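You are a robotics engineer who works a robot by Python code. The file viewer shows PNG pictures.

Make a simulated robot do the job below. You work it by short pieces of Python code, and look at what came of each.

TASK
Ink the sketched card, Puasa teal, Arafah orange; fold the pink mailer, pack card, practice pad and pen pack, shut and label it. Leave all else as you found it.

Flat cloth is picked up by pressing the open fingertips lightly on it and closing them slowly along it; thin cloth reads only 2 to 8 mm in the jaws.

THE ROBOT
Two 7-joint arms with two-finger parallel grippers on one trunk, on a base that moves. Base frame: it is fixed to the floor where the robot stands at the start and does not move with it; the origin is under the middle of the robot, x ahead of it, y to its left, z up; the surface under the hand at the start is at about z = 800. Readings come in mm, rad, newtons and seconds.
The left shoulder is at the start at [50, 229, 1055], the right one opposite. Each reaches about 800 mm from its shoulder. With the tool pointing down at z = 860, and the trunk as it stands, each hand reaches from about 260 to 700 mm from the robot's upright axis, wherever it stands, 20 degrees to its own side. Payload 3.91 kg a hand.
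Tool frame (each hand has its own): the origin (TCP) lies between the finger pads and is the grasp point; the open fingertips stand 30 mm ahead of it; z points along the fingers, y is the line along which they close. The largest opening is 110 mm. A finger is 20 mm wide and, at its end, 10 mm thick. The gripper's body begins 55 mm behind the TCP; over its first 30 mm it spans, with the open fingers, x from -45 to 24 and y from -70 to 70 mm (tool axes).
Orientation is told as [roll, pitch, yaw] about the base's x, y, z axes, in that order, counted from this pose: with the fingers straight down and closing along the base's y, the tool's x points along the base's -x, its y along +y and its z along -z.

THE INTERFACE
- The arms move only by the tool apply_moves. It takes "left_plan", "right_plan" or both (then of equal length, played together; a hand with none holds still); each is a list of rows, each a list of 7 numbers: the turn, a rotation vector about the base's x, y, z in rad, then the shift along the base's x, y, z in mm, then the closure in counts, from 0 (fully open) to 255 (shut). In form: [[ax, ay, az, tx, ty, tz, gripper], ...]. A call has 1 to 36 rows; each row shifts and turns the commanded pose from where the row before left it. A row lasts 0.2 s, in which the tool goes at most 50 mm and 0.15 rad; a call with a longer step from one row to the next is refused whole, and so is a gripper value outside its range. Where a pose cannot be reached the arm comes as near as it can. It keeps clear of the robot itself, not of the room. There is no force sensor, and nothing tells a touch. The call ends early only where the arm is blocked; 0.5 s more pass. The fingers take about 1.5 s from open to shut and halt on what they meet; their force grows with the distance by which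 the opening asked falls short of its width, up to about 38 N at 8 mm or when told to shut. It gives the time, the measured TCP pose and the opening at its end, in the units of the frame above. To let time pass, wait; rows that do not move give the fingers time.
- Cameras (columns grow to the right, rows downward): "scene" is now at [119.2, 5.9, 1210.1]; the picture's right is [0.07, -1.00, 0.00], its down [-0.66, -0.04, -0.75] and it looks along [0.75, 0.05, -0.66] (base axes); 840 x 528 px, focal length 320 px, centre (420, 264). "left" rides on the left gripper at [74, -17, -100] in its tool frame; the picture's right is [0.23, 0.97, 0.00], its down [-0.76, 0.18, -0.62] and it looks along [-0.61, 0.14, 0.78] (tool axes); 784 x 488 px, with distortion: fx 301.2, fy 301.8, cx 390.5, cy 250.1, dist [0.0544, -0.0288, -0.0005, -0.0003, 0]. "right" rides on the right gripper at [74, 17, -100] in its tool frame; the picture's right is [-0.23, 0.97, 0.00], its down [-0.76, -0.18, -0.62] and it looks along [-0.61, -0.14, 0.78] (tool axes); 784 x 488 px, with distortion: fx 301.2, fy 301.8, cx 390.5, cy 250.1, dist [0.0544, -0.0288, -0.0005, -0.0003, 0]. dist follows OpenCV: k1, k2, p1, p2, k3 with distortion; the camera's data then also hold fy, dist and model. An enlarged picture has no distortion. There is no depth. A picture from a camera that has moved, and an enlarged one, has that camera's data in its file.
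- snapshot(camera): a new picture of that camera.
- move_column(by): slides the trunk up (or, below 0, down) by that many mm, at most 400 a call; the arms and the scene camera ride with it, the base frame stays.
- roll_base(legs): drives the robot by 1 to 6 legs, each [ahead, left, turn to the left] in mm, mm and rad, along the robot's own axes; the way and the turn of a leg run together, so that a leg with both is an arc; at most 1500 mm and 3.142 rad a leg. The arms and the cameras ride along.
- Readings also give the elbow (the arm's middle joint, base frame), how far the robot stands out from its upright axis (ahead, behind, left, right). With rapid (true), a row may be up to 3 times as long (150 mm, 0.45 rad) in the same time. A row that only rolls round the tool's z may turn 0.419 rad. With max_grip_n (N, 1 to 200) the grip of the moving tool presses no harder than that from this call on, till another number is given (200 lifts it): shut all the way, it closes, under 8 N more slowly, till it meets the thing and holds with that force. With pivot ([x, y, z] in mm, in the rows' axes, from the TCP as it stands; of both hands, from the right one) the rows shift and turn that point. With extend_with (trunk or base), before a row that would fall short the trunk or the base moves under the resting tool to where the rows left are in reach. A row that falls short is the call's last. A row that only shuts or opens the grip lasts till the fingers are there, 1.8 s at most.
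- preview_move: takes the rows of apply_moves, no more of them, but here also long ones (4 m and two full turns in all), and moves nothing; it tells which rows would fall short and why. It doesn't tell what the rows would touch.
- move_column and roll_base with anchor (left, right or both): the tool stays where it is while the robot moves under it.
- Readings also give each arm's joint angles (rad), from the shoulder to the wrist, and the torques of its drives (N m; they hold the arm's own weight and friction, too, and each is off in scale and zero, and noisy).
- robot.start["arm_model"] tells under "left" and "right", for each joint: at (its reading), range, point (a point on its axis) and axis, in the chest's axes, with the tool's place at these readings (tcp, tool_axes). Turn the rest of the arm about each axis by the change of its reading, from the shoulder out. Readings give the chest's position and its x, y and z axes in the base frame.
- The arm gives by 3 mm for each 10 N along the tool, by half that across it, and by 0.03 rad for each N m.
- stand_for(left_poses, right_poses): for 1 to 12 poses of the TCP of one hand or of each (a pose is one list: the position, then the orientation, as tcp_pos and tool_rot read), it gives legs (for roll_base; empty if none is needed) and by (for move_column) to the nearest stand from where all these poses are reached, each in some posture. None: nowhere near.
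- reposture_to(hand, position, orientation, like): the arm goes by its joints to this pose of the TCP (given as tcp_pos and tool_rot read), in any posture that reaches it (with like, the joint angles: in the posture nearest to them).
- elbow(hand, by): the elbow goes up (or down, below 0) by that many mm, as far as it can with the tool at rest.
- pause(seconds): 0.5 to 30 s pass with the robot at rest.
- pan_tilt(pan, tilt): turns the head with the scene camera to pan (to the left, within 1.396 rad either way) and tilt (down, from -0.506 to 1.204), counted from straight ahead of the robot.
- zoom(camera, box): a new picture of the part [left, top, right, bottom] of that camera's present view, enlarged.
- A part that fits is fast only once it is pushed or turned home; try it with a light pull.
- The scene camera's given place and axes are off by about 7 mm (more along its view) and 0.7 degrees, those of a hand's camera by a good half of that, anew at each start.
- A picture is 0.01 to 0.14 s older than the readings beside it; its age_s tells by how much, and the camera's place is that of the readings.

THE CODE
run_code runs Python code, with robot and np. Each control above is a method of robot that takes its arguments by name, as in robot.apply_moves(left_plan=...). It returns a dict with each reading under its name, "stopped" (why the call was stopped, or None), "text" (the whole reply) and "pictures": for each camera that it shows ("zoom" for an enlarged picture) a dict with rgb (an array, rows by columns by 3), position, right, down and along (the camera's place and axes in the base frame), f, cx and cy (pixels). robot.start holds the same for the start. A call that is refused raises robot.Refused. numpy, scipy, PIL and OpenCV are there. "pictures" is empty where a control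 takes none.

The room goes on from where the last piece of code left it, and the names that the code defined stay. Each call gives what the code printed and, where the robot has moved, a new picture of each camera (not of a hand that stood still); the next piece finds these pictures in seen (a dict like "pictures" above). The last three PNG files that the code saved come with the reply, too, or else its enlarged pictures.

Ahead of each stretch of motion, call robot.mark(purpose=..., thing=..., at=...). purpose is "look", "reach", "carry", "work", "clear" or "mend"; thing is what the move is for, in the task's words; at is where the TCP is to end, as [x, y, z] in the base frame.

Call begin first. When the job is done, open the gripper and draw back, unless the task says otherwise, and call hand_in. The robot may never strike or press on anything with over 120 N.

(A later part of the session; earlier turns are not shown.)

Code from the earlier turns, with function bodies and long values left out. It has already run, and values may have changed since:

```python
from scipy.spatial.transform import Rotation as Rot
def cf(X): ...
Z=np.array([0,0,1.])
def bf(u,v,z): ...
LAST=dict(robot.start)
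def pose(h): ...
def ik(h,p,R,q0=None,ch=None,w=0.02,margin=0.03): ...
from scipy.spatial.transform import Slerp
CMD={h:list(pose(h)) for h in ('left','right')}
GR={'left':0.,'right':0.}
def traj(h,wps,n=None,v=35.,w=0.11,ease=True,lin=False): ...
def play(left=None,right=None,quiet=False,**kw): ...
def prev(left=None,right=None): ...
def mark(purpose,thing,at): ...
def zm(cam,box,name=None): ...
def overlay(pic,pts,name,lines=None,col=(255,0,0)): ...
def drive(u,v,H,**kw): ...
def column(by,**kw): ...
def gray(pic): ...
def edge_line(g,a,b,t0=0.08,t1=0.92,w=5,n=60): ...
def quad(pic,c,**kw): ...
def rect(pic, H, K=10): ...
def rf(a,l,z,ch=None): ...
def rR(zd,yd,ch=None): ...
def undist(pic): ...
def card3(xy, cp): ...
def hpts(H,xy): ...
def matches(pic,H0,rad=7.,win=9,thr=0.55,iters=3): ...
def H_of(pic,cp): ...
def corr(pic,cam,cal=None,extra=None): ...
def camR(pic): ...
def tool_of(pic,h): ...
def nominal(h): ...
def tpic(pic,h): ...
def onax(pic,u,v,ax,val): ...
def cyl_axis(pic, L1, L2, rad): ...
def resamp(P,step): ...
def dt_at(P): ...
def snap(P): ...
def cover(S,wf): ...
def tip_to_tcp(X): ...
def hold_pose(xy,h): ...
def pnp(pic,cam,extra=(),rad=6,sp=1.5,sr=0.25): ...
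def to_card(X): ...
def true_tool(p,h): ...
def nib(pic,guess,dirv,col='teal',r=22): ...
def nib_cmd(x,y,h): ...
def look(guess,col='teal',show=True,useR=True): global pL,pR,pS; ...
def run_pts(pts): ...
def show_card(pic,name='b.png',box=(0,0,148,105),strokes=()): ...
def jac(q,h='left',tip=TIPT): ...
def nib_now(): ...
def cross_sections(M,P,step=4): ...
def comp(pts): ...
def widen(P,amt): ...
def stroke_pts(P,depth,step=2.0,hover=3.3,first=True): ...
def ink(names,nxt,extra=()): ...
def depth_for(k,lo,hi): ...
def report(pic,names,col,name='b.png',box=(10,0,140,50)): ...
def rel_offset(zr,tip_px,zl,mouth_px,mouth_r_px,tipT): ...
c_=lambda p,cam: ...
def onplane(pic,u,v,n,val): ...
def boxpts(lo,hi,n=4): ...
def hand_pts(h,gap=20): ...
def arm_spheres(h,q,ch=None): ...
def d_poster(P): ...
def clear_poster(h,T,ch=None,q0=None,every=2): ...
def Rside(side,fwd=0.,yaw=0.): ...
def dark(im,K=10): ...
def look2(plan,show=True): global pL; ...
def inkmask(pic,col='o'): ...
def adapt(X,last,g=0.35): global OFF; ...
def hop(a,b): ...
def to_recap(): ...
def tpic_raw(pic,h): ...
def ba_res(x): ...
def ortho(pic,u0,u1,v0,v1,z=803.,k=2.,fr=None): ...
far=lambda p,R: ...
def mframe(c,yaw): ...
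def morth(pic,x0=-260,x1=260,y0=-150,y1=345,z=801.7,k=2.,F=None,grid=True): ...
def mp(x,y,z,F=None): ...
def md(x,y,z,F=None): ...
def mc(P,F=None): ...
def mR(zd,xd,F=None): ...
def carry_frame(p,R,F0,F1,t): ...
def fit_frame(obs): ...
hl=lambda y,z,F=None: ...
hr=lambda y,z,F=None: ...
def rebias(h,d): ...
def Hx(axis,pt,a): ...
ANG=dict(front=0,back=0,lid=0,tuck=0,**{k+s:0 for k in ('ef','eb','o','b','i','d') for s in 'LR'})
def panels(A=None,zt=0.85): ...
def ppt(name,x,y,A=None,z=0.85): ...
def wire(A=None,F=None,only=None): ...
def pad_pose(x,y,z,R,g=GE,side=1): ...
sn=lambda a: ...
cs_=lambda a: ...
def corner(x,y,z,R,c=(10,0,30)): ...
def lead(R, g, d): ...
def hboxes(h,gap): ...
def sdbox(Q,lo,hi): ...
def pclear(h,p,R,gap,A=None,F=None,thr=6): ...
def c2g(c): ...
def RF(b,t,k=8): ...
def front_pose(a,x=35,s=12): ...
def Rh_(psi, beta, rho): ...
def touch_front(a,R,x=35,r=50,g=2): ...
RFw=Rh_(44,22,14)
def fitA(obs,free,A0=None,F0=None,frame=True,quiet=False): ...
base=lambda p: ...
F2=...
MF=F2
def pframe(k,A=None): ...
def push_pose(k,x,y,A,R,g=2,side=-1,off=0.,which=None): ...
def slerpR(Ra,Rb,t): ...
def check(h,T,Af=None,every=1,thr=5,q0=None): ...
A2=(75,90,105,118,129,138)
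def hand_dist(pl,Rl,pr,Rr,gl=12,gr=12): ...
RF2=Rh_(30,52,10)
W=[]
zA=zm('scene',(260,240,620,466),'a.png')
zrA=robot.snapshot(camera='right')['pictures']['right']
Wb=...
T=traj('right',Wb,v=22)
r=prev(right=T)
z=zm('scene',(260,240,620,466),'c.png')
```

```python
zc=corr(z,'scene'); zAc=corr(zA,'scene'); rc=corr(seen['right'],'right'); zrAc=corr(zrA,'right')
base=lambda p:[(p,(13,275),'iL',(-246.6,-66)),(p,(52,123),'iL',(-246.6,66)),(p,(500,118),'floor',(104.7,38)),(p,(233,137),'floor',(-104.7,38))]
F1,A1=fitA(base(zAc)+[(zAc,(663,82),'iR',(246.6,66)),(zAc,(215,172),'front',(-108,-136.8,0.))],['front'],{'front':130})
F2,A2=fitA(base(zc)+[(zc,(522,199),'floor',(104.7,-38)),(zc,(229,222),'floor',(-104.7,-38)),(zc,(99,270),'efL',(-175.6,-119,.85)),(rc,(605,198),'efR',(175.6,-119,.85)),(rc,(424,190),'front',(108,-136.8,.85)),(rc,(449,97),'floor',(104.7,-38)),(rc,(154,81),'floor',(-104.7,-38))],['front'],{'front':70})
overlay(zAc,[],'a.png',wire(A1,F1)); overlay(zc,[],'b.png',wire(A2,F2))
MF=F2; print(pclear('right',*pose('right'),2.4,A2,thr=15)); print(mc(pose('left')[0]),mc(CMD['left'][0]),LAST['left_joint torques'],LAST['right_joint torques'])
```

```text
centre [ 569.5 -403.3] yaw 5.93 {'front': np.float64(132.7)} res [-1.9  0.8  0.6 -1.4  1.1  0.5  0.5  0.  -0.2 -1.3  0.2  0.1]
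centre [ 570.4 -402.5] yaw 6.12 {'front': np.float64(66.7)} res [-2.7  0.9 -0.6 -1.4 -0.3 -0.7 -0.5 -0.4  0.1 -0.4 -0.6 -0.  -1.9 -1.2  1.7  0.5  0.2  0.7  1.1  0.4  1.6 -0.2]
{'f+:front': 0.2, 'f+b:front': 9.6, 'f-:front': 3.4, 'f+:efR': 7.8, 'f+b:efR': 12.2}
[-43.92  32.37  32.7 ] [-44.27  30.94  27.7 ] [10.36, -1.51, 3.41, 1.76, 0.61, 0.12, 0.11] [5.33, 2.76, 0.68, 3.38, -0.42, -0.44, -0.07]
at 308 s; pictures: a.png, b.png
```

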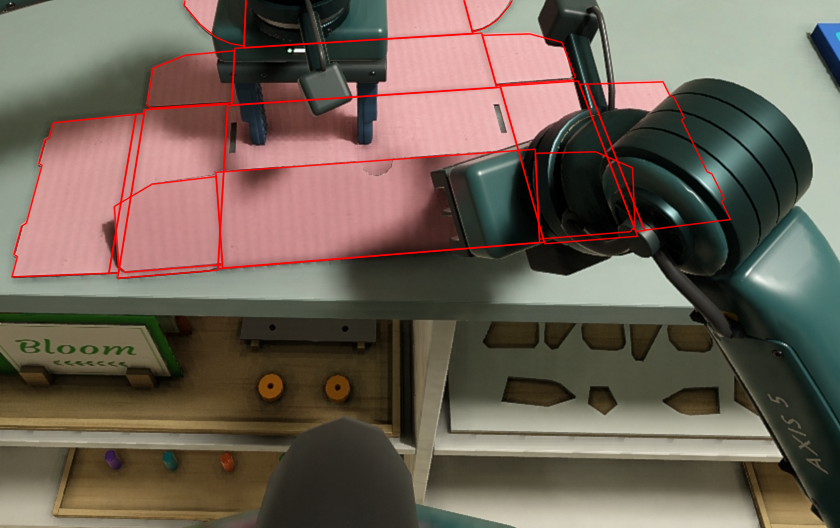

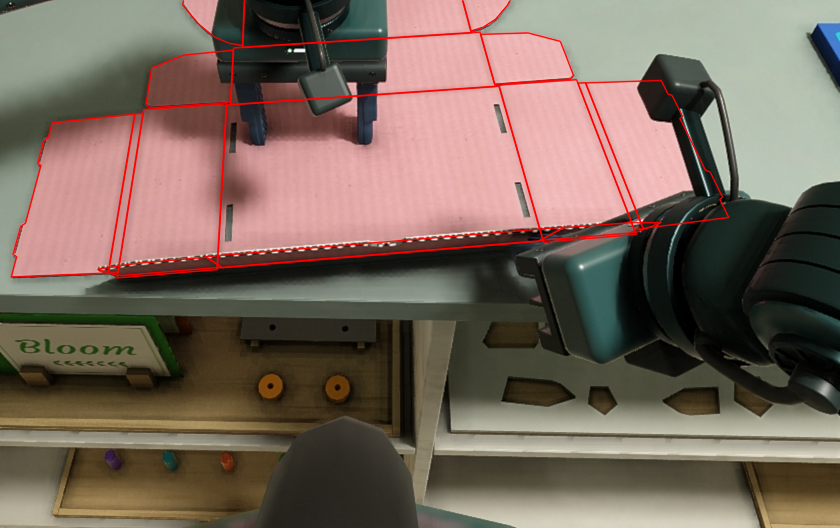

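```python
R_=Rh_(42,26,12)
pw=push_pose('front',85,-72-52,{'front':38},R_)
T=traj('right',[(pw,R_,None)],n=5)
check('right',T,lambda i:{'front':66-5.6*(i+1)})
r=prev(right=T)
if 'every' in r['text']:
    mark('clear','pink mailer front wall',T[-1][0]); play(right=T)
    z=zm('scene',(260,240,620,466),'c.png'); print(LAST['right_joint torques'])
```

```text
0 [  98. -125.   61.] [-0.07  0.33 -0.34  2.48 -2.76  1.56  0.21] e 11.9 elb z 823 {'f+:front': -0.7, 'f-:front': 2.5} hands 103
1 [ 100. -129.   54.] [-0.3  -0.15 -0.04  2.48 -2.76  1.54 -0.41] e 11.2 elb z 820 {'f+:front': -0.1, 'f-:front': 2.9} hands 118
2 [ 101. -134.   47.] [-0.39 -0.37  0.13  2.48 -2.62  1.52 -0.75] e 4.0 elb z 843 {'f+:front': 0.7, 'f-:front': 3.7, 'f+:efR': 5.0} hands 122
3 [ 102. -139.   39.] [-0.44 -0.35  0.2   2.45 -2.41  1.45 -0.87] e 0.0 elb z 846 {'f+:front': 1.7, 'f-:front': 4.8} hands 126
4 [ 103. -141.   36.] [-0.46 -0.34  0.23  2.42 -2.31  1.43 -0.94] e 0.0 elb z 847 {'f+:front': 0.3, 'f+b:front': 4.3, 'f-:front': 2.7, 'f+:efR': 3.5, 'f+b:efR': 4.5} hands 128
right hand would fall short: row 1, 2 (row 1: joint 4 at its end (1 is at the shoulder); short by 5.0 mm and 0.07 rad; another posture of the arm reaches the last pose; with extend_with the robot looks for a place from which the rows are in reach)
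at 308 s; pictures: scene
```

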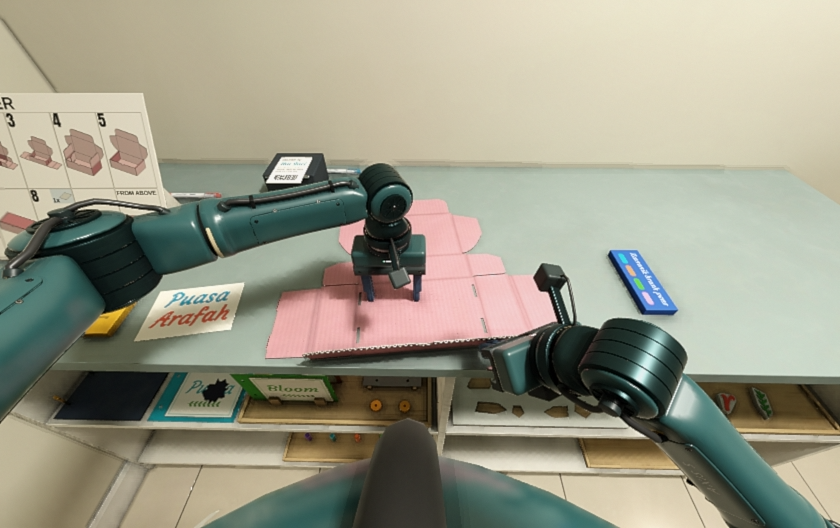

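```python
for psi,beta,rho in [(50,36,18),(55,34,22),(48,30,18)]:
    R_=Rh_(psi,beta,rho)
    pw=push_pose('front',80,-72-53,{'front':40},R_,off=2)
    T=traj('right',[(push_pose('front',88,-72-48,{'front':62},slerpR(CMD['right'][1],R_,.55)),slerpR(CMD['right'][1],R_,.55),None),(pw,R_,None)],n=5)
    check('right',T,lambda i:{'front':[66,63,58,47,40][i]})
    r=prev(right=T)
    if 'every' in r['text']: break
```

```text
0 [  99. -123.   64.] [-0.1   0.12 -0.24  2.48 -2.82  1.69  0.01] e 9.6 elb z 810 {'f+:front': 1.9, 'f-:front': 5.0} hands 101
1 [ 102. -123.   61.] [-0.19 -0.11 -0.05  2.48 -2.77  1.7  -0.33] e 6.0 elb z 813 {'f+:front': 0.2, 'f-:front': 3.6, 'f+:efR': 4.9} hands 112
2 [ 102. -124.   56.] [-0.24 -0.1   0.02  2.48 -2.62  1.64 -0.41] e 0.0 elb z 815 {'f+:front': -1.4, 'f+b:front': 3.6, 'f-:front': 2.1, 'f+:efR': 3.2, 'f+b:efR': 4.7} hands 117
3 [ 100. -132.   47.] [-0.3  -0.09  0.07  2.45 -2.46  1.58 -0.51] e 0.0 elb z 818 {'f+:front': -0.5, 'f+b:front': 0.0, 'f-:front': 2.8, 'f+:efR': 4.6, 'f+b:efR': 2.0} hands 121
4 [  99. -138.   41.] [-0.33 -0.08  0.1   2.43 -2.39  1.55 -0.57] e 0.0 elb z 820 {'f+:front': -0.7, 'f+b:front': -0.3, 'f-:front': 2.8, 'f+b:efR': 2.2} hands 124
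every row is in reach
at 308 s; pictures: scene
```

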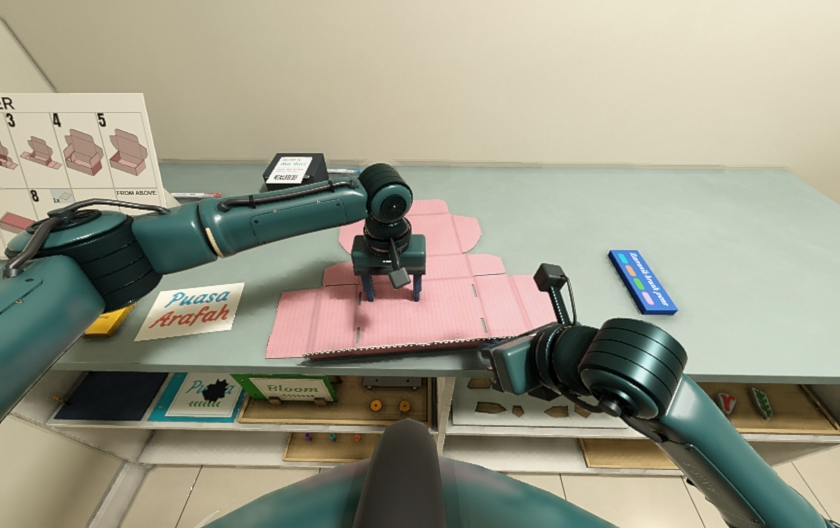

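```python
mark('clear','pink mailer front wall',T[-1][0]); play(right=T)
z=zm('scene',(260,240,620,466),'c.png'); print(LAST['right_joint torques'])
```

```text
right uvz [ 446.74 -514.34  842.6 ] err [2.72 0.9  1.38] rot err(deg) [0.17 0.21 0.19] gap 2.4 q [-0.18  0.83 -0.38  2.42 -2.32  0.86  0.14] elb [ 154. -854.  902.]
[3.72, 4.65, 1.43, 4.38, 0.2, -0.68, -0.1]
at 310 s; pictures: scene, right, c.png
```

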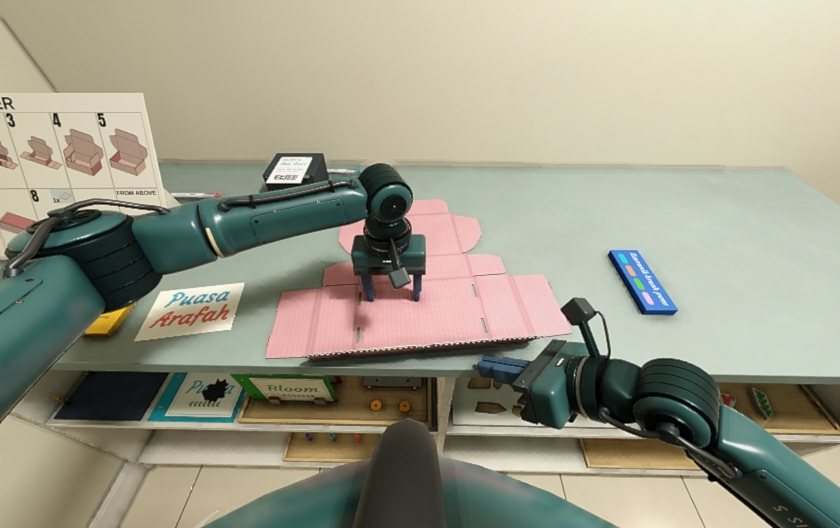

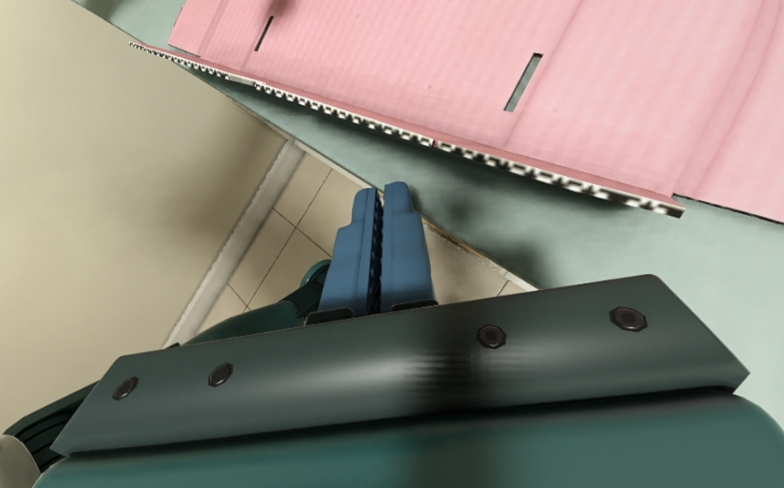

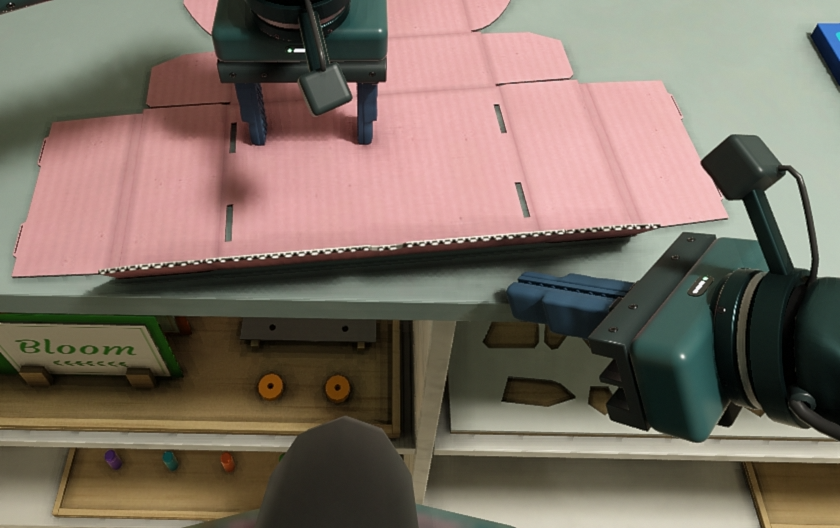

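```python
zc=corr(z,'scene'); rc=corr(seen['right'],'right')
F3,A3=fitA(base(zc)+[(zc,(663,82),'iR',(246.6,66)),(zc,(727,218),'iR',(246.6,-66)),(zc,(522,199),'floor',(104.7,-38)),(zc,(229,222),'floor',(-104.7,-38)),(zc,(98,272),'efL',(-175.6,-119,.85)),(zc,(660,227),'efR',(175.6,-119,.85)),(rc,(683,213),'efR',(175.6,-119,.85)),(rc,(435,143),'front',(108,-136.8,.85)),(rc,(523,82),'floor',(104.7,-38)),(rc,(264,34),'floor',(-104.7,-38))],['front'],{'front':70})
Fold=mframe((565.0,-401.7),np.radians(3.5))
for a in (52,56,59.7,63): print(a,pclear('right',bf(430.67,-476.4,861.2),RFw,2.4,{'front':a},F=Fold,thr=15))
MF=F3; ANG['front']=A3['front']
zz=zm('right',(380,60,720,270),'a.png')
```

```text
centre [ 570.6 -402.4] yaw 6.09 {'front': np.float64(65.5)} res [-2.6  0.4 -0.5 -1.7 -0.3 -0.8 -0.5 -0.7 -2.  -2.9  1.6 -1.8  0.  -0.6 -0.6 -0.3 -1.  -1.9  0.6 -3.4  0.9  2.6 -1.9 -0.3  0.6  2.7  1.5  0.9]
52 {'f+:front': -2.2, 'f-:front': 4.4}
56 {'f+:front': -0.7, 'f-:front': 6.5}
59.7 {'f+:front': 1.6, 'f-:front': 8.9}
63 {'f+:front': 5.2, 'f-:front': 11.9}
at 310 s; pictures: a.png
```

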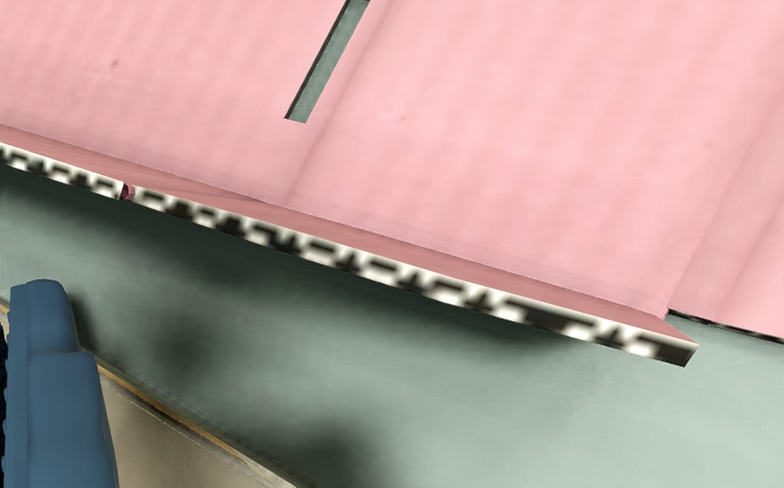

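```python
RF3=Rh_(42,56,12); Rc=CMD['right'][1]
A2=(70,85,100,115,130,145,158,167,173)
W=[]
for a in A2:
    R_=slerpR(Rc,RF3,(a-80)/70); W.append((push_pose('front',62,-72-46,{'front':a},R_),R_,None))
check('right',[(p,R_,GR['right']) for p,R_,g in W],lambda i:{'front':A2[i]})
T=traj('right',W,v=18,w=0.1); r=prev(right=T); print(len(T))
Ab=(150,125,100,80,58)
Wb=[]
for a,x in zip(Ab,(62,66,74,86,100)):
    R_=slerpR(Rc,RF3,(a-80)/70); Wb.append((push_pose('front',x,-72-47,{'front':a},R_,off=1),R_,None))
check('right',[(p,R_,GR['right']) for p,R_,g in Wb],lambda i:{'front':Ab[i]})
```

```text
0 [  81. -117.   57.] [-0.05  0.74 -0.43  2.41 -2.36  0.97  0.19] e 0.0 elb z 884 {'f+:front': 0.4} hands 96
1 [  80. -105.   64.] [ 0.02  0.72 -0.44  2.4  -2.35  1.04  0.22] e 0.0 elb z 880 {'f+:front': 0.5} hands 90
2 [ 79. -91.  68.] [ 0.14  0.67 -0.48  2.37 -2.37  1.19  0.27] e 0.0 elb z 875 {'f+:front': 0.6} hands 87
3 [ 77. -76.  69.] [ 0.24  0.62 -0.53  2.33 -2.39  1.31  0.3 ] e 0.0 elb z 873 {'f+:front': 0.8} hands 73
4 [ 76. -62.  64.] [ 0.33  0.58 -0.58  2.27 -2.41  1.4   0.32] e 0.0 elb z 873 {'f+:front': 0.5} hands 60
5 [ 74. -50.  56.] [ 0.4   0.54 -0.62  2.2  -2.44  1.48  0.33] e 0.0 elb z 874 {'f+:front': 0.0} hands 51
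6 [ 73. -44.  49.] [ 0.41  0.52 -0.64  2.17 -2.45  1.49  0.32] e 0.0 elb z 873 {'f+:front': 0.5, 'f-:front': 3.9} hands 48
7 [ 73. -41.  43.] [ 0.41  0.52 -0.65  2.15 -2.46  1.47  0.31] e 0.0 elb z 873 {'f+:front': 0.3, 'f-:front': 3.0} hands 48
8 [ 73. -40.  39.] [ 0.4   0.52 -0.65  2.14 -2.46  1.46  0.31] e 0.0 elb z 872 {'f+:front': 0.0, 'f-:front': 2.3} hands 49
every row is in reach
8
0 [ 73. -47.  55.] [ 0.4   0.5  -0.61  2.19 -2.46  1.53  0.31] e 0.0 elb z 869 {'f+:front': 1.2} hands 48
1 [ 80. -67.  68.] [ 0.28  0.57 -0.52  2.29 -2.4   1.4   0.28] e 0.0 elb z 868 {'f+:front': 1.2} hands 68
2 [ 91. -92.  69.] [ 0.09  0.66 -0.41  2.38 -2.33  1.21  0.21] e 0.0 elb z 872 {'f+:front': 1.6} hands 94
3 [ 105. -111.   62.] [-0.09  0.77 -0.32  2.4  -2.24  0.97  0.11] e 0.0 elb z 891 {'f+:front': 1.3} hands 110
4 [ 119. -125.   50.] [-0.21  0.83 -0.26  2.41 -2.2   0.88  0.06] e 0.0 elb z 907 {'f+:front': 1.3, 'f+:efR': 1.4, 'f+b:efR': 3.4} hands 130
at 310 s; pictures: scene
```

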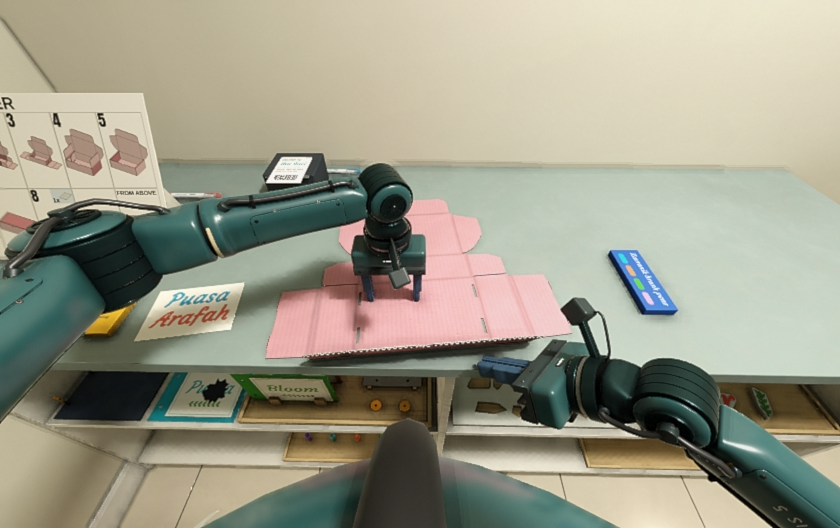

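```python
R_=RF3; p150=push_pose('front',62,-118,{'front':150},R_)
T=traj('right',W[:5]+[(p150,R_,None)],v=18,w=0.1)
TL_=traj('left',[(CMD['left'][0]-Z*3,None,None)],n=2)
mark('work','pink mailer front wall',W[-1][0]); play(left=TL_,right=T)
print(LAST['right_joint torques'])
e=pose('right')[0]-CMD['right'][0]
zA=zm('scene',(260,240,620,466),'a.png')
```

```text
left uvz [ 598.3  -355.87  832.7 ] err [ 1.81 -0.64  8.  ] rot err(deg) [ 0.07 -0.69  0.46] gap 69.8 q [ 1.3   0.31 -1.5   1.45  1.31 -1.52  1.15] elb [ 450.  -95. 1041.]
right uvz [ 529.02 -479.12  860.1 ] err [-2.08  1.18  6.29] rot err(deg) [ 0.2  -0.16  0.17] gap 2.0 q [ 0.43  0.52 -0.64  2.19 -2.44  1.51  0.34] elb [ 302. -776.  875.]
[7.83, 2.17, 0.76, 0.37, -0.95, -0.44, -0.06]
at 312 s; pictures: scene, right, a.png
```

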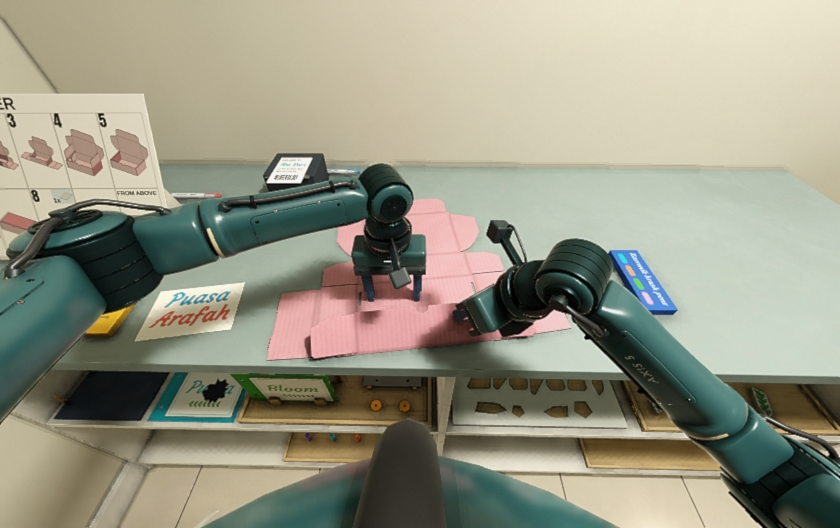

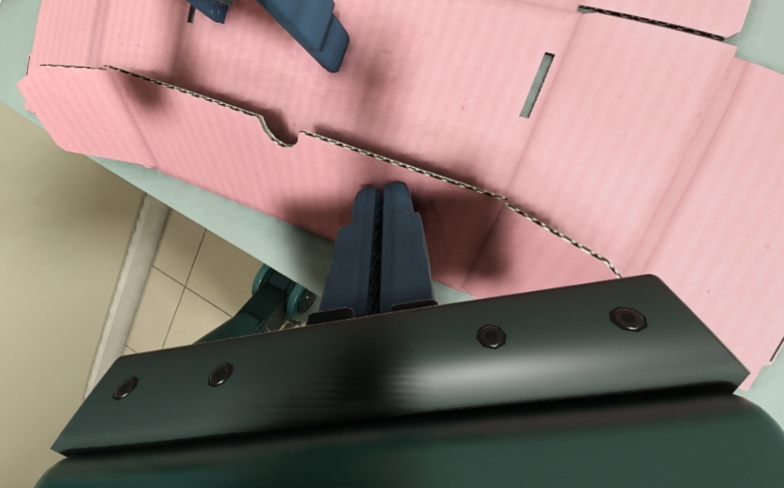

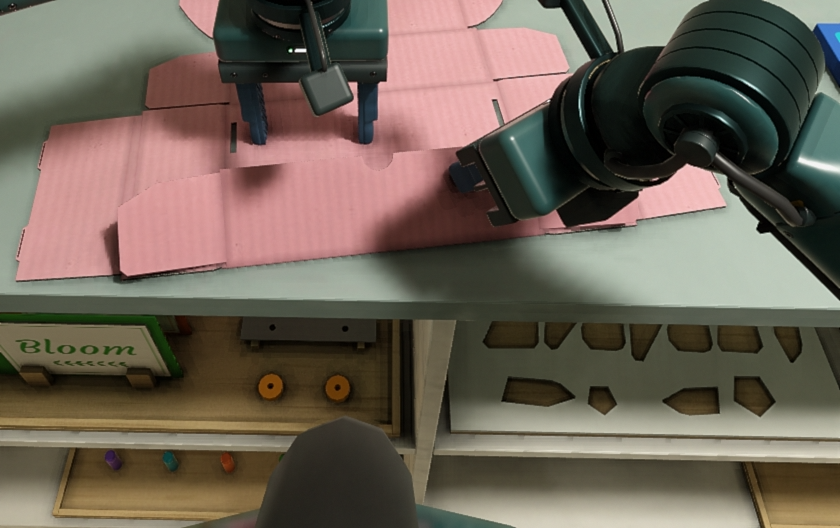

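```python
zAc=corr(zA,'scene'); rc=corr(seen['right'],'right')
base=lambda p:[(p,(16,280),'iL',(-246.6,-66)),(p,(50,127),'iL',(-246.6,66)),(p,(497,113),'floor',(104.7,38)),(p,(233,137),'floor',(-104.7,38)),(p,(725,206),'iR',(246.6,-66))]
F1,A1=fitA(base(zAc)+[(zAc,(220,170),'front',(-108,-136.8,0.)),(rc,(505,198),'front',(108,-136.8,.85)),(rc,(537,86),'floor',(104.7,38))],['front'],{'front':130})
MF=F1
Ab=(118,100,80,60)
Wb=[]
for a,x in zip(Ab,(66,74,90,112)):
    R_=slerpR(Rc,RF3,(a-65)/75); Wb.append((push_pose('front',x,-72-44,{'front':a},R_,off=3),R_,None))
check('right',[(p,R_,GR['right']) for p,R_,g in Wb],lambda i:{'front':Ab[i]})
R_=Rc; Wb.append((push_pose('efR',156,-102,{'front':60},R_,off=5),R_,None))
T=traj('right',Wb,v=26); r=prev(right=T)
if 'every' in r['text']:
    mark('reach','pink mailer front right ear',T[-1][0]); play(right=T)
    z=zm('scene',(260,240,620,466),'c.png')
```

```text
centre [ 572.6 -403.2] yaw 7.57 {'front': np.float64(143.7)} res [-2.4  0.8 -0.1 -1.2  1.2 -0.3 -0.3  0.1  1.5 -0.4 -0.6 -0.3  0.5  0.1  0.3 -0.3]
0 [ 79. -77.  69.] [ 0.31  0.61 -0.55  2.3  -2.39  1.41  0.32] e 0.0 elb z 876 {'f+:front': 3.2} hands 70
1 [ 89. -95.  68.] [ 0.17  0.69 -0.47  2.37 -2.35  1.26  0.28] e 0.0 elb z 880 {'f+:front': 3.2} hands 94
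2 [ 107. -112.   61.] [-0.02  0.79 -0.35  2.39 -2.26  1.05  0.17] e 0.0 elb z 895 {'f+:front': 3.0} hands 116
3 [ 130. -125.   48.] [-0.2   0.89 -0.24  2.37 -2.12  0.84  0.02] e 0.0 elb z 919 {'f+:efR': 3.3} hands 142
every row is in reach
right uvz [ 476.68 -592.78  836.  ] err [-0.26 -1.15  1.12] rot err(deg) [-0.02  0.11  0.15] gap 2.5 q [-0.27  1.04 -0.18  2.27 -1.89  0.69 -0.15] elb [ 151. -898.  962.]
at 314 s; pictures: scene, right, c.png
```

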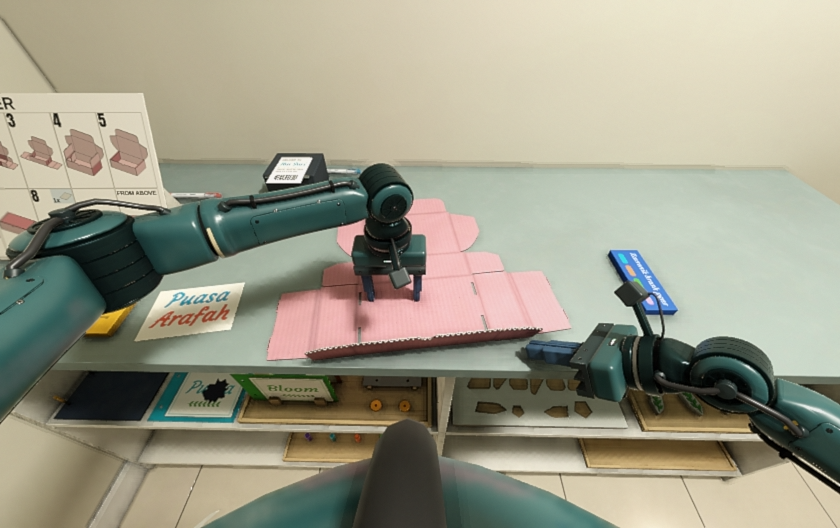

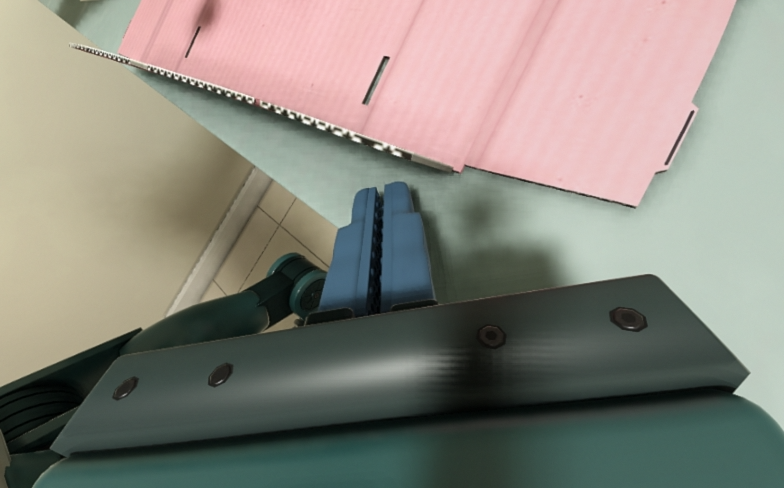

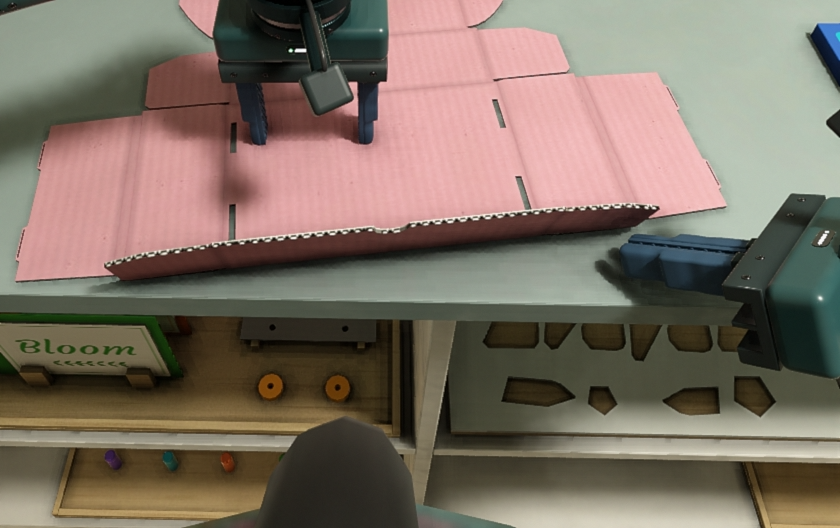

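```python
zc=corr(z,'scene'); rc=corr(seen['right'],'right')
F3,A3=fitA(base(zc)+[(zc,(658,73),'iR',(246.6,66)),(zc,(105,266),'efL',(-175.6,-119,.85)),(zc,(658,207),'efR',(175.6,-119,.85)),(zc,(540,209),'front',(108,-136.8,.85)),(zc,(206,245),'front',(-108,-136.8,.85)),(rc,(258,102),'front',(108,-136.8,.85)),(rc,(376,81),'floor',(104.7,-38)),(rc,(637,206),'iR',(246.6,-66))],['front'],{'front':75})
MF=F3; ANG['front']=A3['front']
overlay(zc,[],'b.png',wire())
```

```text
centre [ 573.6 -402. ] yaw 7.54 {'front': np.float64(72.2)} res [-4.1 -0.4 -1.5 -2.3 -0.2 -1.2 -1.7 -1.  -0.  -1.2 -3.2 -1.8 -4.1 -3.4 -0.6 -2.3 23.1 -1.2  3.1 -0.7 -4.4 -0.1 -1.1 -0.9 -4.1 -0.7]
at 314 s; pictures: b.png
```

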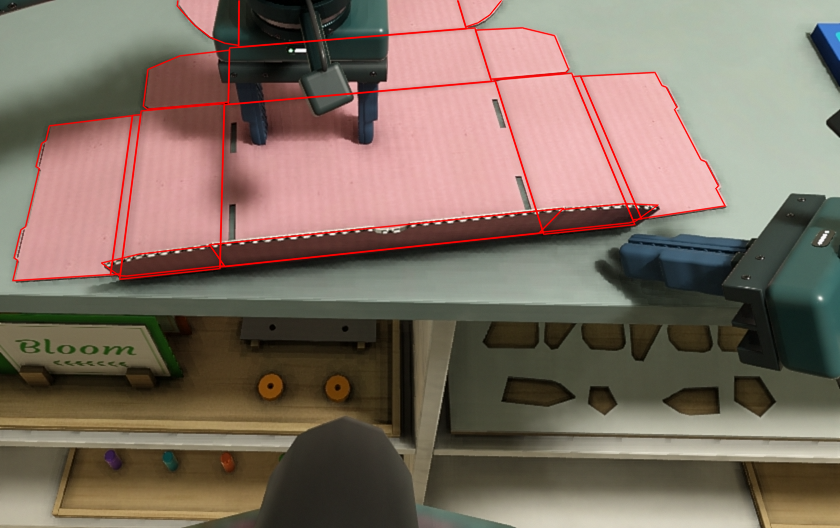

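```python
F3,A3=fitA(base(zc)+[(zc,(658,73),'iR',(246.6,66)),(zc,(105,266),'efL',(-175.6,-119,.85)),(zc,(658,207),'efR',(175.6,-119,.85)),(rc,(258,102),'front',(108,-136.8,.85)),(rc,(376,81),'floor',(104.7,-38)),(rc,(637,206),'iR',(246.6,-66))],['front'],{'front':75})
MF=F3; ANG['front']=A3['front']
RE1=Rh_(62,56,20)
ES=(0,20,40,60,80,100,118,132,143)
def fa(e): return ANG['front']+np.interp(e,[0,45,90,143],[0,2,0,-6])
W=[]
for e in ES:
    R_=slerpR(Rc,RE1,(e+10)/110); W.append((push_pose('efR',108+50,-72-33,{'front':fa(e),'efR':e},R_),R_,None))
check('right',[(p,R_,GR['right']) for p,R_,g in W],lambda i:{'front':fa(ES[i]),'efR':ES[i]})
T=traj('right',W,v=20,w=0.1); r=prev(right=T); print(len(T))
```

```text
centre [ 573.  -403.4] yaw 7.69 {'front': np.float64(72.2)} res [-2.1  1.2 -0.2 -1.1  1.5 -0.9 -0.1 -0.1  2.  -1.3 -1.8 -1.8 -1.7 -2.1  1.8 -2.4 -2.5  1.4  0.5  0.1  0.6  0.8]
0 [ 176. -111.   46.] [-0.2   1.06 -0.19  2.27 -1.87  0.75 -0.12] e 0.0 elb z 961 {'f+:efR': 0.5} hands 169
1 [177. -90.  54.] [-0.    1.02 -0.27  2.21 -1.85  0.91 -0.11] e 0.0 elb z 951 {'f+:efR': 0.6, 'f-:efR': 3.0} hands 159
2 [170. -70.  61.] [ 0.19  0.95 -0.36  2.16 -1.87  1.06 -0.09] e 0.0 elb z 939 {'f+:efR': 0.9, 'f-:efR': 0.2} hands 144
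3 [160. -57.  66.] [ 0.33  0.89 -0.44  2.11 -1.89  1.19 -0.07] e 0.0 elb z 932 {'f+:efR': 4.4, 'f-:efR': 0.2} hands 130
4 [146. -46.  70.] [ 0.45  0.82 -0.52  2.07 -1.91  1.31 -0.04] e 0.0 elb z 928 {'f-:efR': 0.7} hands 114
5 [127. -42.  74.] [ 0.55  0.75 -0.59  2.05 -1.94  1.41 -0.  ] e 0.0 elb z 926 {'f-:efR': 0.3} hands 96
6 [109. -45.  74.] [ 0.56  0.71 -0.62  2.07 -1.98  1.42  0.05] e 0.0 elb z 921 {'f-:efR': 0.3} hands 82
7 [ 98. -51.  74.] [ 0.55  0.69 -0.63  2.09 -2.01  1.42  0.08] e 0.0 elb z 918 {'f-:efR': 0.5} hands 75
8 [ 91. -56.  72.] [ 0.55  0.68 -0.65  2.11 -2.03  1.43  0.1 ] e 0.0 elb z 915 {'f-:efR': 0.9} hands 73
every row is in reach
9
at 314 s; pictures: scene
```

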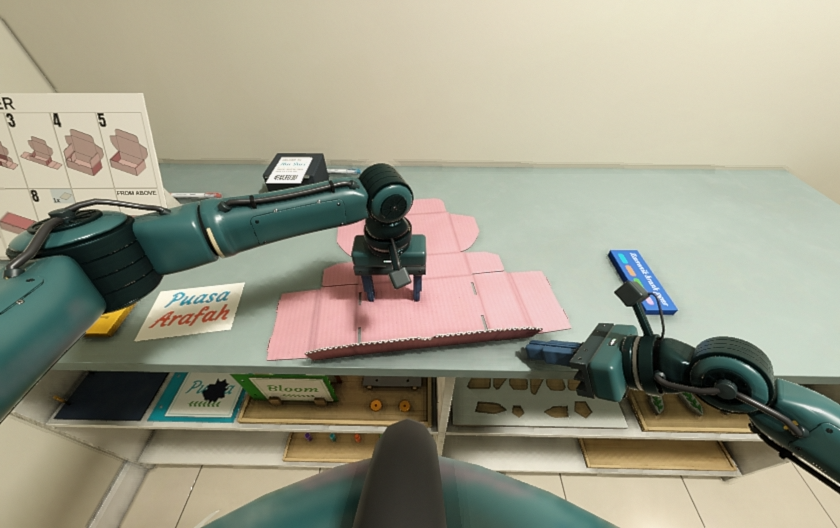

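```python
mark('work','pink mailer front right ear',T[-1][0]); play(right=T)
zA=zm('scene',(260,240,620,466),'a.png')
```

```text
right uvz [ 532.14 -503.15  873.9 ] err [ 1.96 -1.94  1.43] rot err(deg) [-0.18 -0.08  0.1 ] gap 2.4 q [ 0.57  0.7  -0.67  2.1  -2.02  1.41  0.11] elb [ 319. -817.  919.]
at 317 s; pictures: scene, right, a.png
```

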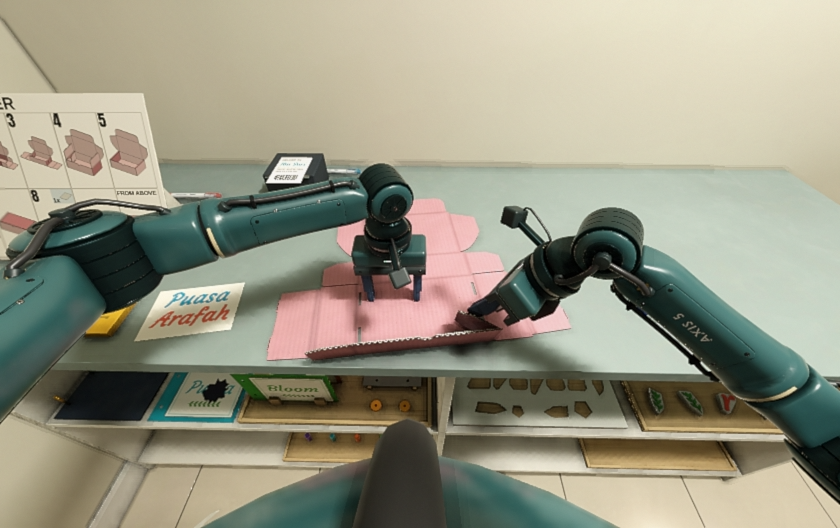

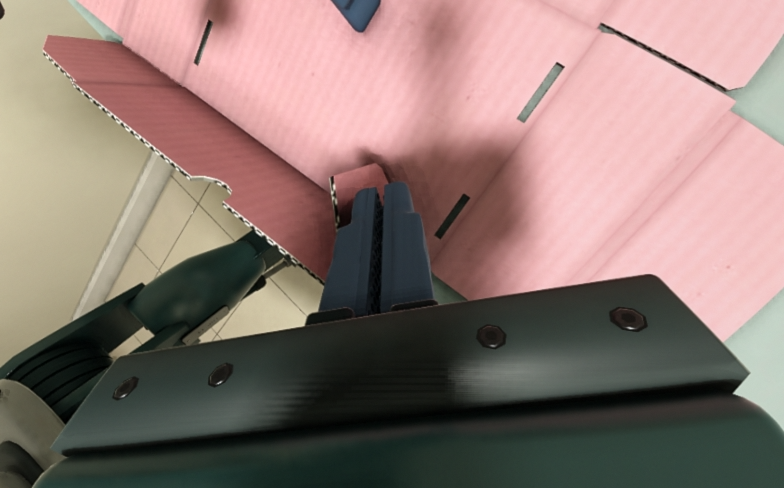

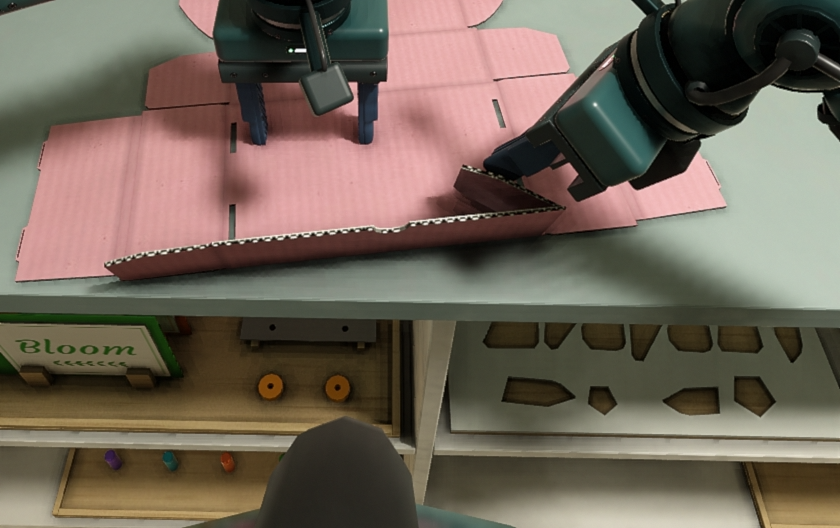

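```python
zAc=corr(zA,'scene'); rc=corr(seen['right'],'right')
F1,A1=fitA(base(zAc)+[(zAc,(105,266),'efL',(-175.6,-119,.85)),(zAc,(564,208),'front',(108,-136.8,.85)),(zAc,(462,166),'efR',(150,-132,.85)),(zAc,(453,186),'efR',(175.6,-119,.85)),(rc,(331,177),'efR',(175.6,-119,.85)),(rc,(541,93),'floor',(104.7,38))],['front','efR'],{'front':72,'efR':130})
overlay(zAc,[],'a.png',wire(A1,F1))
# pinched-ear poses for the back wall
def ear_pose(b,e,tau,s=28,h=36,side='R',twist=0):
    k='eb'+side; g=1 if side=='R' else -1
    f,Rp=pframe(k,{'back':b,k:e})
    o=Rp[:,0]*g; r=Rp[:,1]
    zd=-(o*cs_(tau)+r*sn(tau)); xd=r*cs_(tau)-o*sn(tau)
    R=np.stack([xd,np.cross(zd,xd),zd],1)
    tip=f(g*(108+s),72+h)
    return tip-zd*30,R
q=None
for tau in (8,14):
  q=np.array([1.32,0.46,-1.3,1.35,-1.8,1.64,0.86])
  for b,e in [(0,90),(15,75),(35,55),(60,30),(85,5),(105,-12),(125,-24),(142,-30)]:
    p,R_=ear_pose(b,e,tau,s=18,h=34)
    q,er,_,pts=ik('right',p,R_,q)
    print(tau,b,e,mc(p).round(),q.round(2),round(er,1),'elb',cf(pts[3]).round(),'wr',cf(pts[5]).round(),{k:v for k,v in pclear('right',p,R_,2,{'back':b,'ebR':e,'efR':68},thr=12).items() if not (k.startswith('f') and k.endswith('ebR'))})
```

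```text
centre [ 571.9 -402. ] yaw 7.57 {'front': np.float64(78.9), 'efR': np.float64(153.6)} res [ -5.1   2.1  -2.3  -0.4  -0.2   0.5  -2.2   0.9   0.5   0.7  -4.4  -9.9  -3.6  -9.7  31.7  13.6  -0.3 -10.8  -9.2  -2.   -2.9  -2. ]
8 0 90 [108. 110.  49.] [ 1.34  0.17 -1.35  0.82 -1.79  1.66  0.52] 0.0 elb [ 473. -659. 1051.] wr [ 723. -492. 1037.] {}
8 15 75 [120.  97.  55.] [ 1.2   0.48 -1.22  1.29 -1.79  1.4   0.57] 0.0 elb [ 441. -754. 1023.] wr [ 670. -561. 1038.] {}
8 35 55 [135.  81.  55.] [ 0.95  0.73 -1.04  1.54 -1.67  0.99  0.23] 0.0 elb [ 379. -822.  985.] wr [ 620. -643.  996.] {}
8 60 30 [149.  70.  46.] [ 0.66  0.71 -0.76  1.38 -1.11  0.93 -0.82] 0.0 elb [ 337. -821.  935.] wr [ 617. -713.  916.] {}
8 85 5 [156.  71.  39.] [ 0.77  0.47 -0.65  0.84 -0.94  1.48 -1.63] 0.0 elb [ 382. -759.  928.] wr [ 676. -736.  867.] {'bump:iR': 0.3, 'bump:table': 0.6, 'wrist:table': 10.6}
8 105 -12 [155.  72.  40.] [ 1.02  0.3  -0.74  0.36 -1.05  1.82 -2.18] 0.0 elb [ 437. -704.  974.] wr [ 720. -725.  876.] {'body:iR': 7.3, 'bump:iR': 9.0, 'body:table': 8.9, 'bump:table': 2.7, 'wrist:table': 10.8}
8 125 -24 [152.  66.  43.] [ 1.04  0.33 -0.8   0.5  -1.15  1.81 -2.47] 0.0 elb [ 436. -714.  979.] wr [ 729. -709.  909.] {'body:iR': 7.4, 'body:table': 9.0}
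8 142 -30 [149.  57.  43.] [ 0.94  0.45 -0.78  0.86 -1.22  1.67 -2.57] 0.0 elb [ 413. -750.  962.] wr [ 708. -700.  934.] {'body:iR': 11.3}
14 0 90 [108. 113.  48.] [ 1.36  0.04 -1.34  0.54 -1.78  1.73  0.38] 0.0 elb [ 475. -619. 1058.] wr [ 745. -489. 1032.] {}
14 15 75 [120. 100.  55.] [ 1.22  0.41 -1.19  1.15 -1.75  1.5   0.49] 0.0 elb [ 450. -733. 1025.] wr [ 693. -557. 1039.] {}
14 35 55 [135.  84.  56.] [ 0.98  0.67 -1.01  1.46 -1.64  1.14  0.19] 0.0 elb [ 392. -807.  985.] wr [ 640. -637. 1006.] {}
14 60 30 [149.  72.  48.] [ 0.7   0.67 -0.72  1.36 -1.25  1.05 -0.72] 0.0 elb [ 348. -811.  935.] wr [ 630. -707.  934.] {}
14 85 5 [155.  72.  42.] [ 0.77  0.48 -0.61  0.92 -1.08  1.47 -1.54] 0.0 elb [ 381. -762.  928.] wr [ 677. -731.  890.] {'bump:iR': 11.8, 'bump:table': 12.0}
14 105 -12 [154.  71.  43.] [ 0.93  0.37 -0.67  0.64 -1.15  1.72 -2.04] 0.0 elb [ 418. -730.  957.] wr [ 713. -722.  898.] {}
14 125 -24 [151.  64.  46.] [ 0.94  0.41 -0.7   0.77 -1.25  1.71 -2.33] 0.0 elb [ 417. -738.  960.] wr [ 714. -707.  926.] {}
14 142 -30 [149.  54.  45.] [ 0.86  0.5  -0.69  1.04 -1.32  1.59 -2.47] 0.0 elb [ 395. -765.  947.] wr [ 688. -699.  946.] {}
at 317 s; pictures: a.png
```

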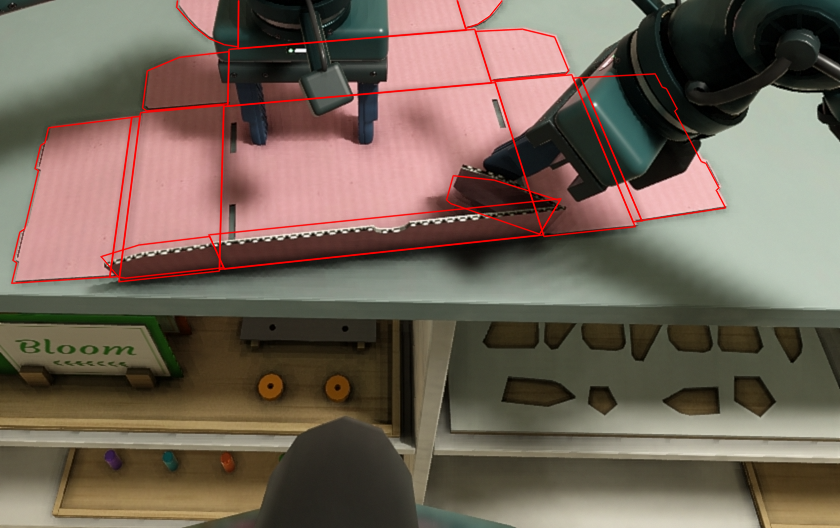

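```python
ANG['efR']=72.
def Rtilt(th_,tau=0,side='R'):
    # fingers down; top of the hand leans outward by th_ and away by tau; tool x = +Y
    g=1 if side=='R' else -1
    o=np.array([g*sn(th_),0,cs_(th_)]); r=np.array([0,1.,0])
    return mR(-(o*cs_(tau)+r*sn(tau)),r*cs_(tau)-o*sn(tau))
Re0=Rtilt(-2,0); GE=44.
ph=pad_pose(186,100,22,Re0,GE,1)
W=[(push_pose('efR',158,-105,{'efR':115},RE1,off=2),RE1,None),(push_pose('efR',160,-105,{'efR':78},RE1,off=5),slerpR(RE1,Re0,.15),None),(mp(172,20,66),slerpR(RE1,Re0,.6),12),(ph,Re0,GE)]
T=traj('right',W,v=30,w=0.12)
check('right',T,lambda i:{'efR':max(72,140-22*i)})
r=prev(right=T)
if 'every' in r['text']:
    mark('reach','pink mailer back right ear',T[-1][0]); play(right=T)
    z=zm('scene',(260,200,620,426),'c.png'); zr=zm('right',(300,60,620,260),'b.png')
```

```text
0 [104. -45.  73.] [ 0.57  0.71 -0.65  2.07 -1.99  1.4   0.07] e 0.0 elb z 923 {} hands 77
1 [134. -44.  72.] [ 0.57  0.77 -0.61  2.05 -1.95  1.42  0.07] e 0.0 elb z 933 {} hands 104
2 [153. -43.  71.] [ 0.59  0.79 -0.61  2.05 -1.97  1.48  0.15] e 0.0 elb z 939 {} hands 123
3 [158. -29.  70.] [ 0.65  0.74 -0.65  1.99 -2.02  1.56  0.24] e 0.0 elb z 940 {} hands 112
4 [164.  -8.  68.] [ 0.73  0.69 -0.69  1.89 -2.06  1.64  0.31] e 0.0 elb z 943 {} hands 104
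5 [170.  14.  67.] [ 0.8   0.62 -0.73  1.77 -2.1   1.7   0.36] e 0.0 elb z 949 {} hands 102
6 [174.  35.  64.] [ 0.88  0.55 -0.77  1.64 -2.14  1.76  0.41] e 0.0 elb z 956 {} hands 99
7 [172.  59.  60.] [ 0.95  0.47 -0.82  1.48 -2.19  1.8   0.45] e 0.0 elb z 965 {} hands 96
8 [166.  86.  54.] [ 1.03  0.36 -0.86  1.27 -2.24  1.81  0.47] e 0.0 elb z 978 {} hands 89
9 [163. 100.  51.] [ 1.08  0.3  -0.88  1.14 -2.27  1.81  0.48] e 0.0 elb z 987 {} hands 84
every row is in reach
right uvz [ 693.54 -550.24  852.1 ] err [-0.43  1.31  0.89] rot err(deg) [-0.03  0.17 -0.22] gap 43.7 q [ 1.09  0.3  -0.91  1.13 -2.24  1.8   0.49] elb [ 447. -704.  990.]
at 319 s; pictures: scene, right, c.png, b.png
```

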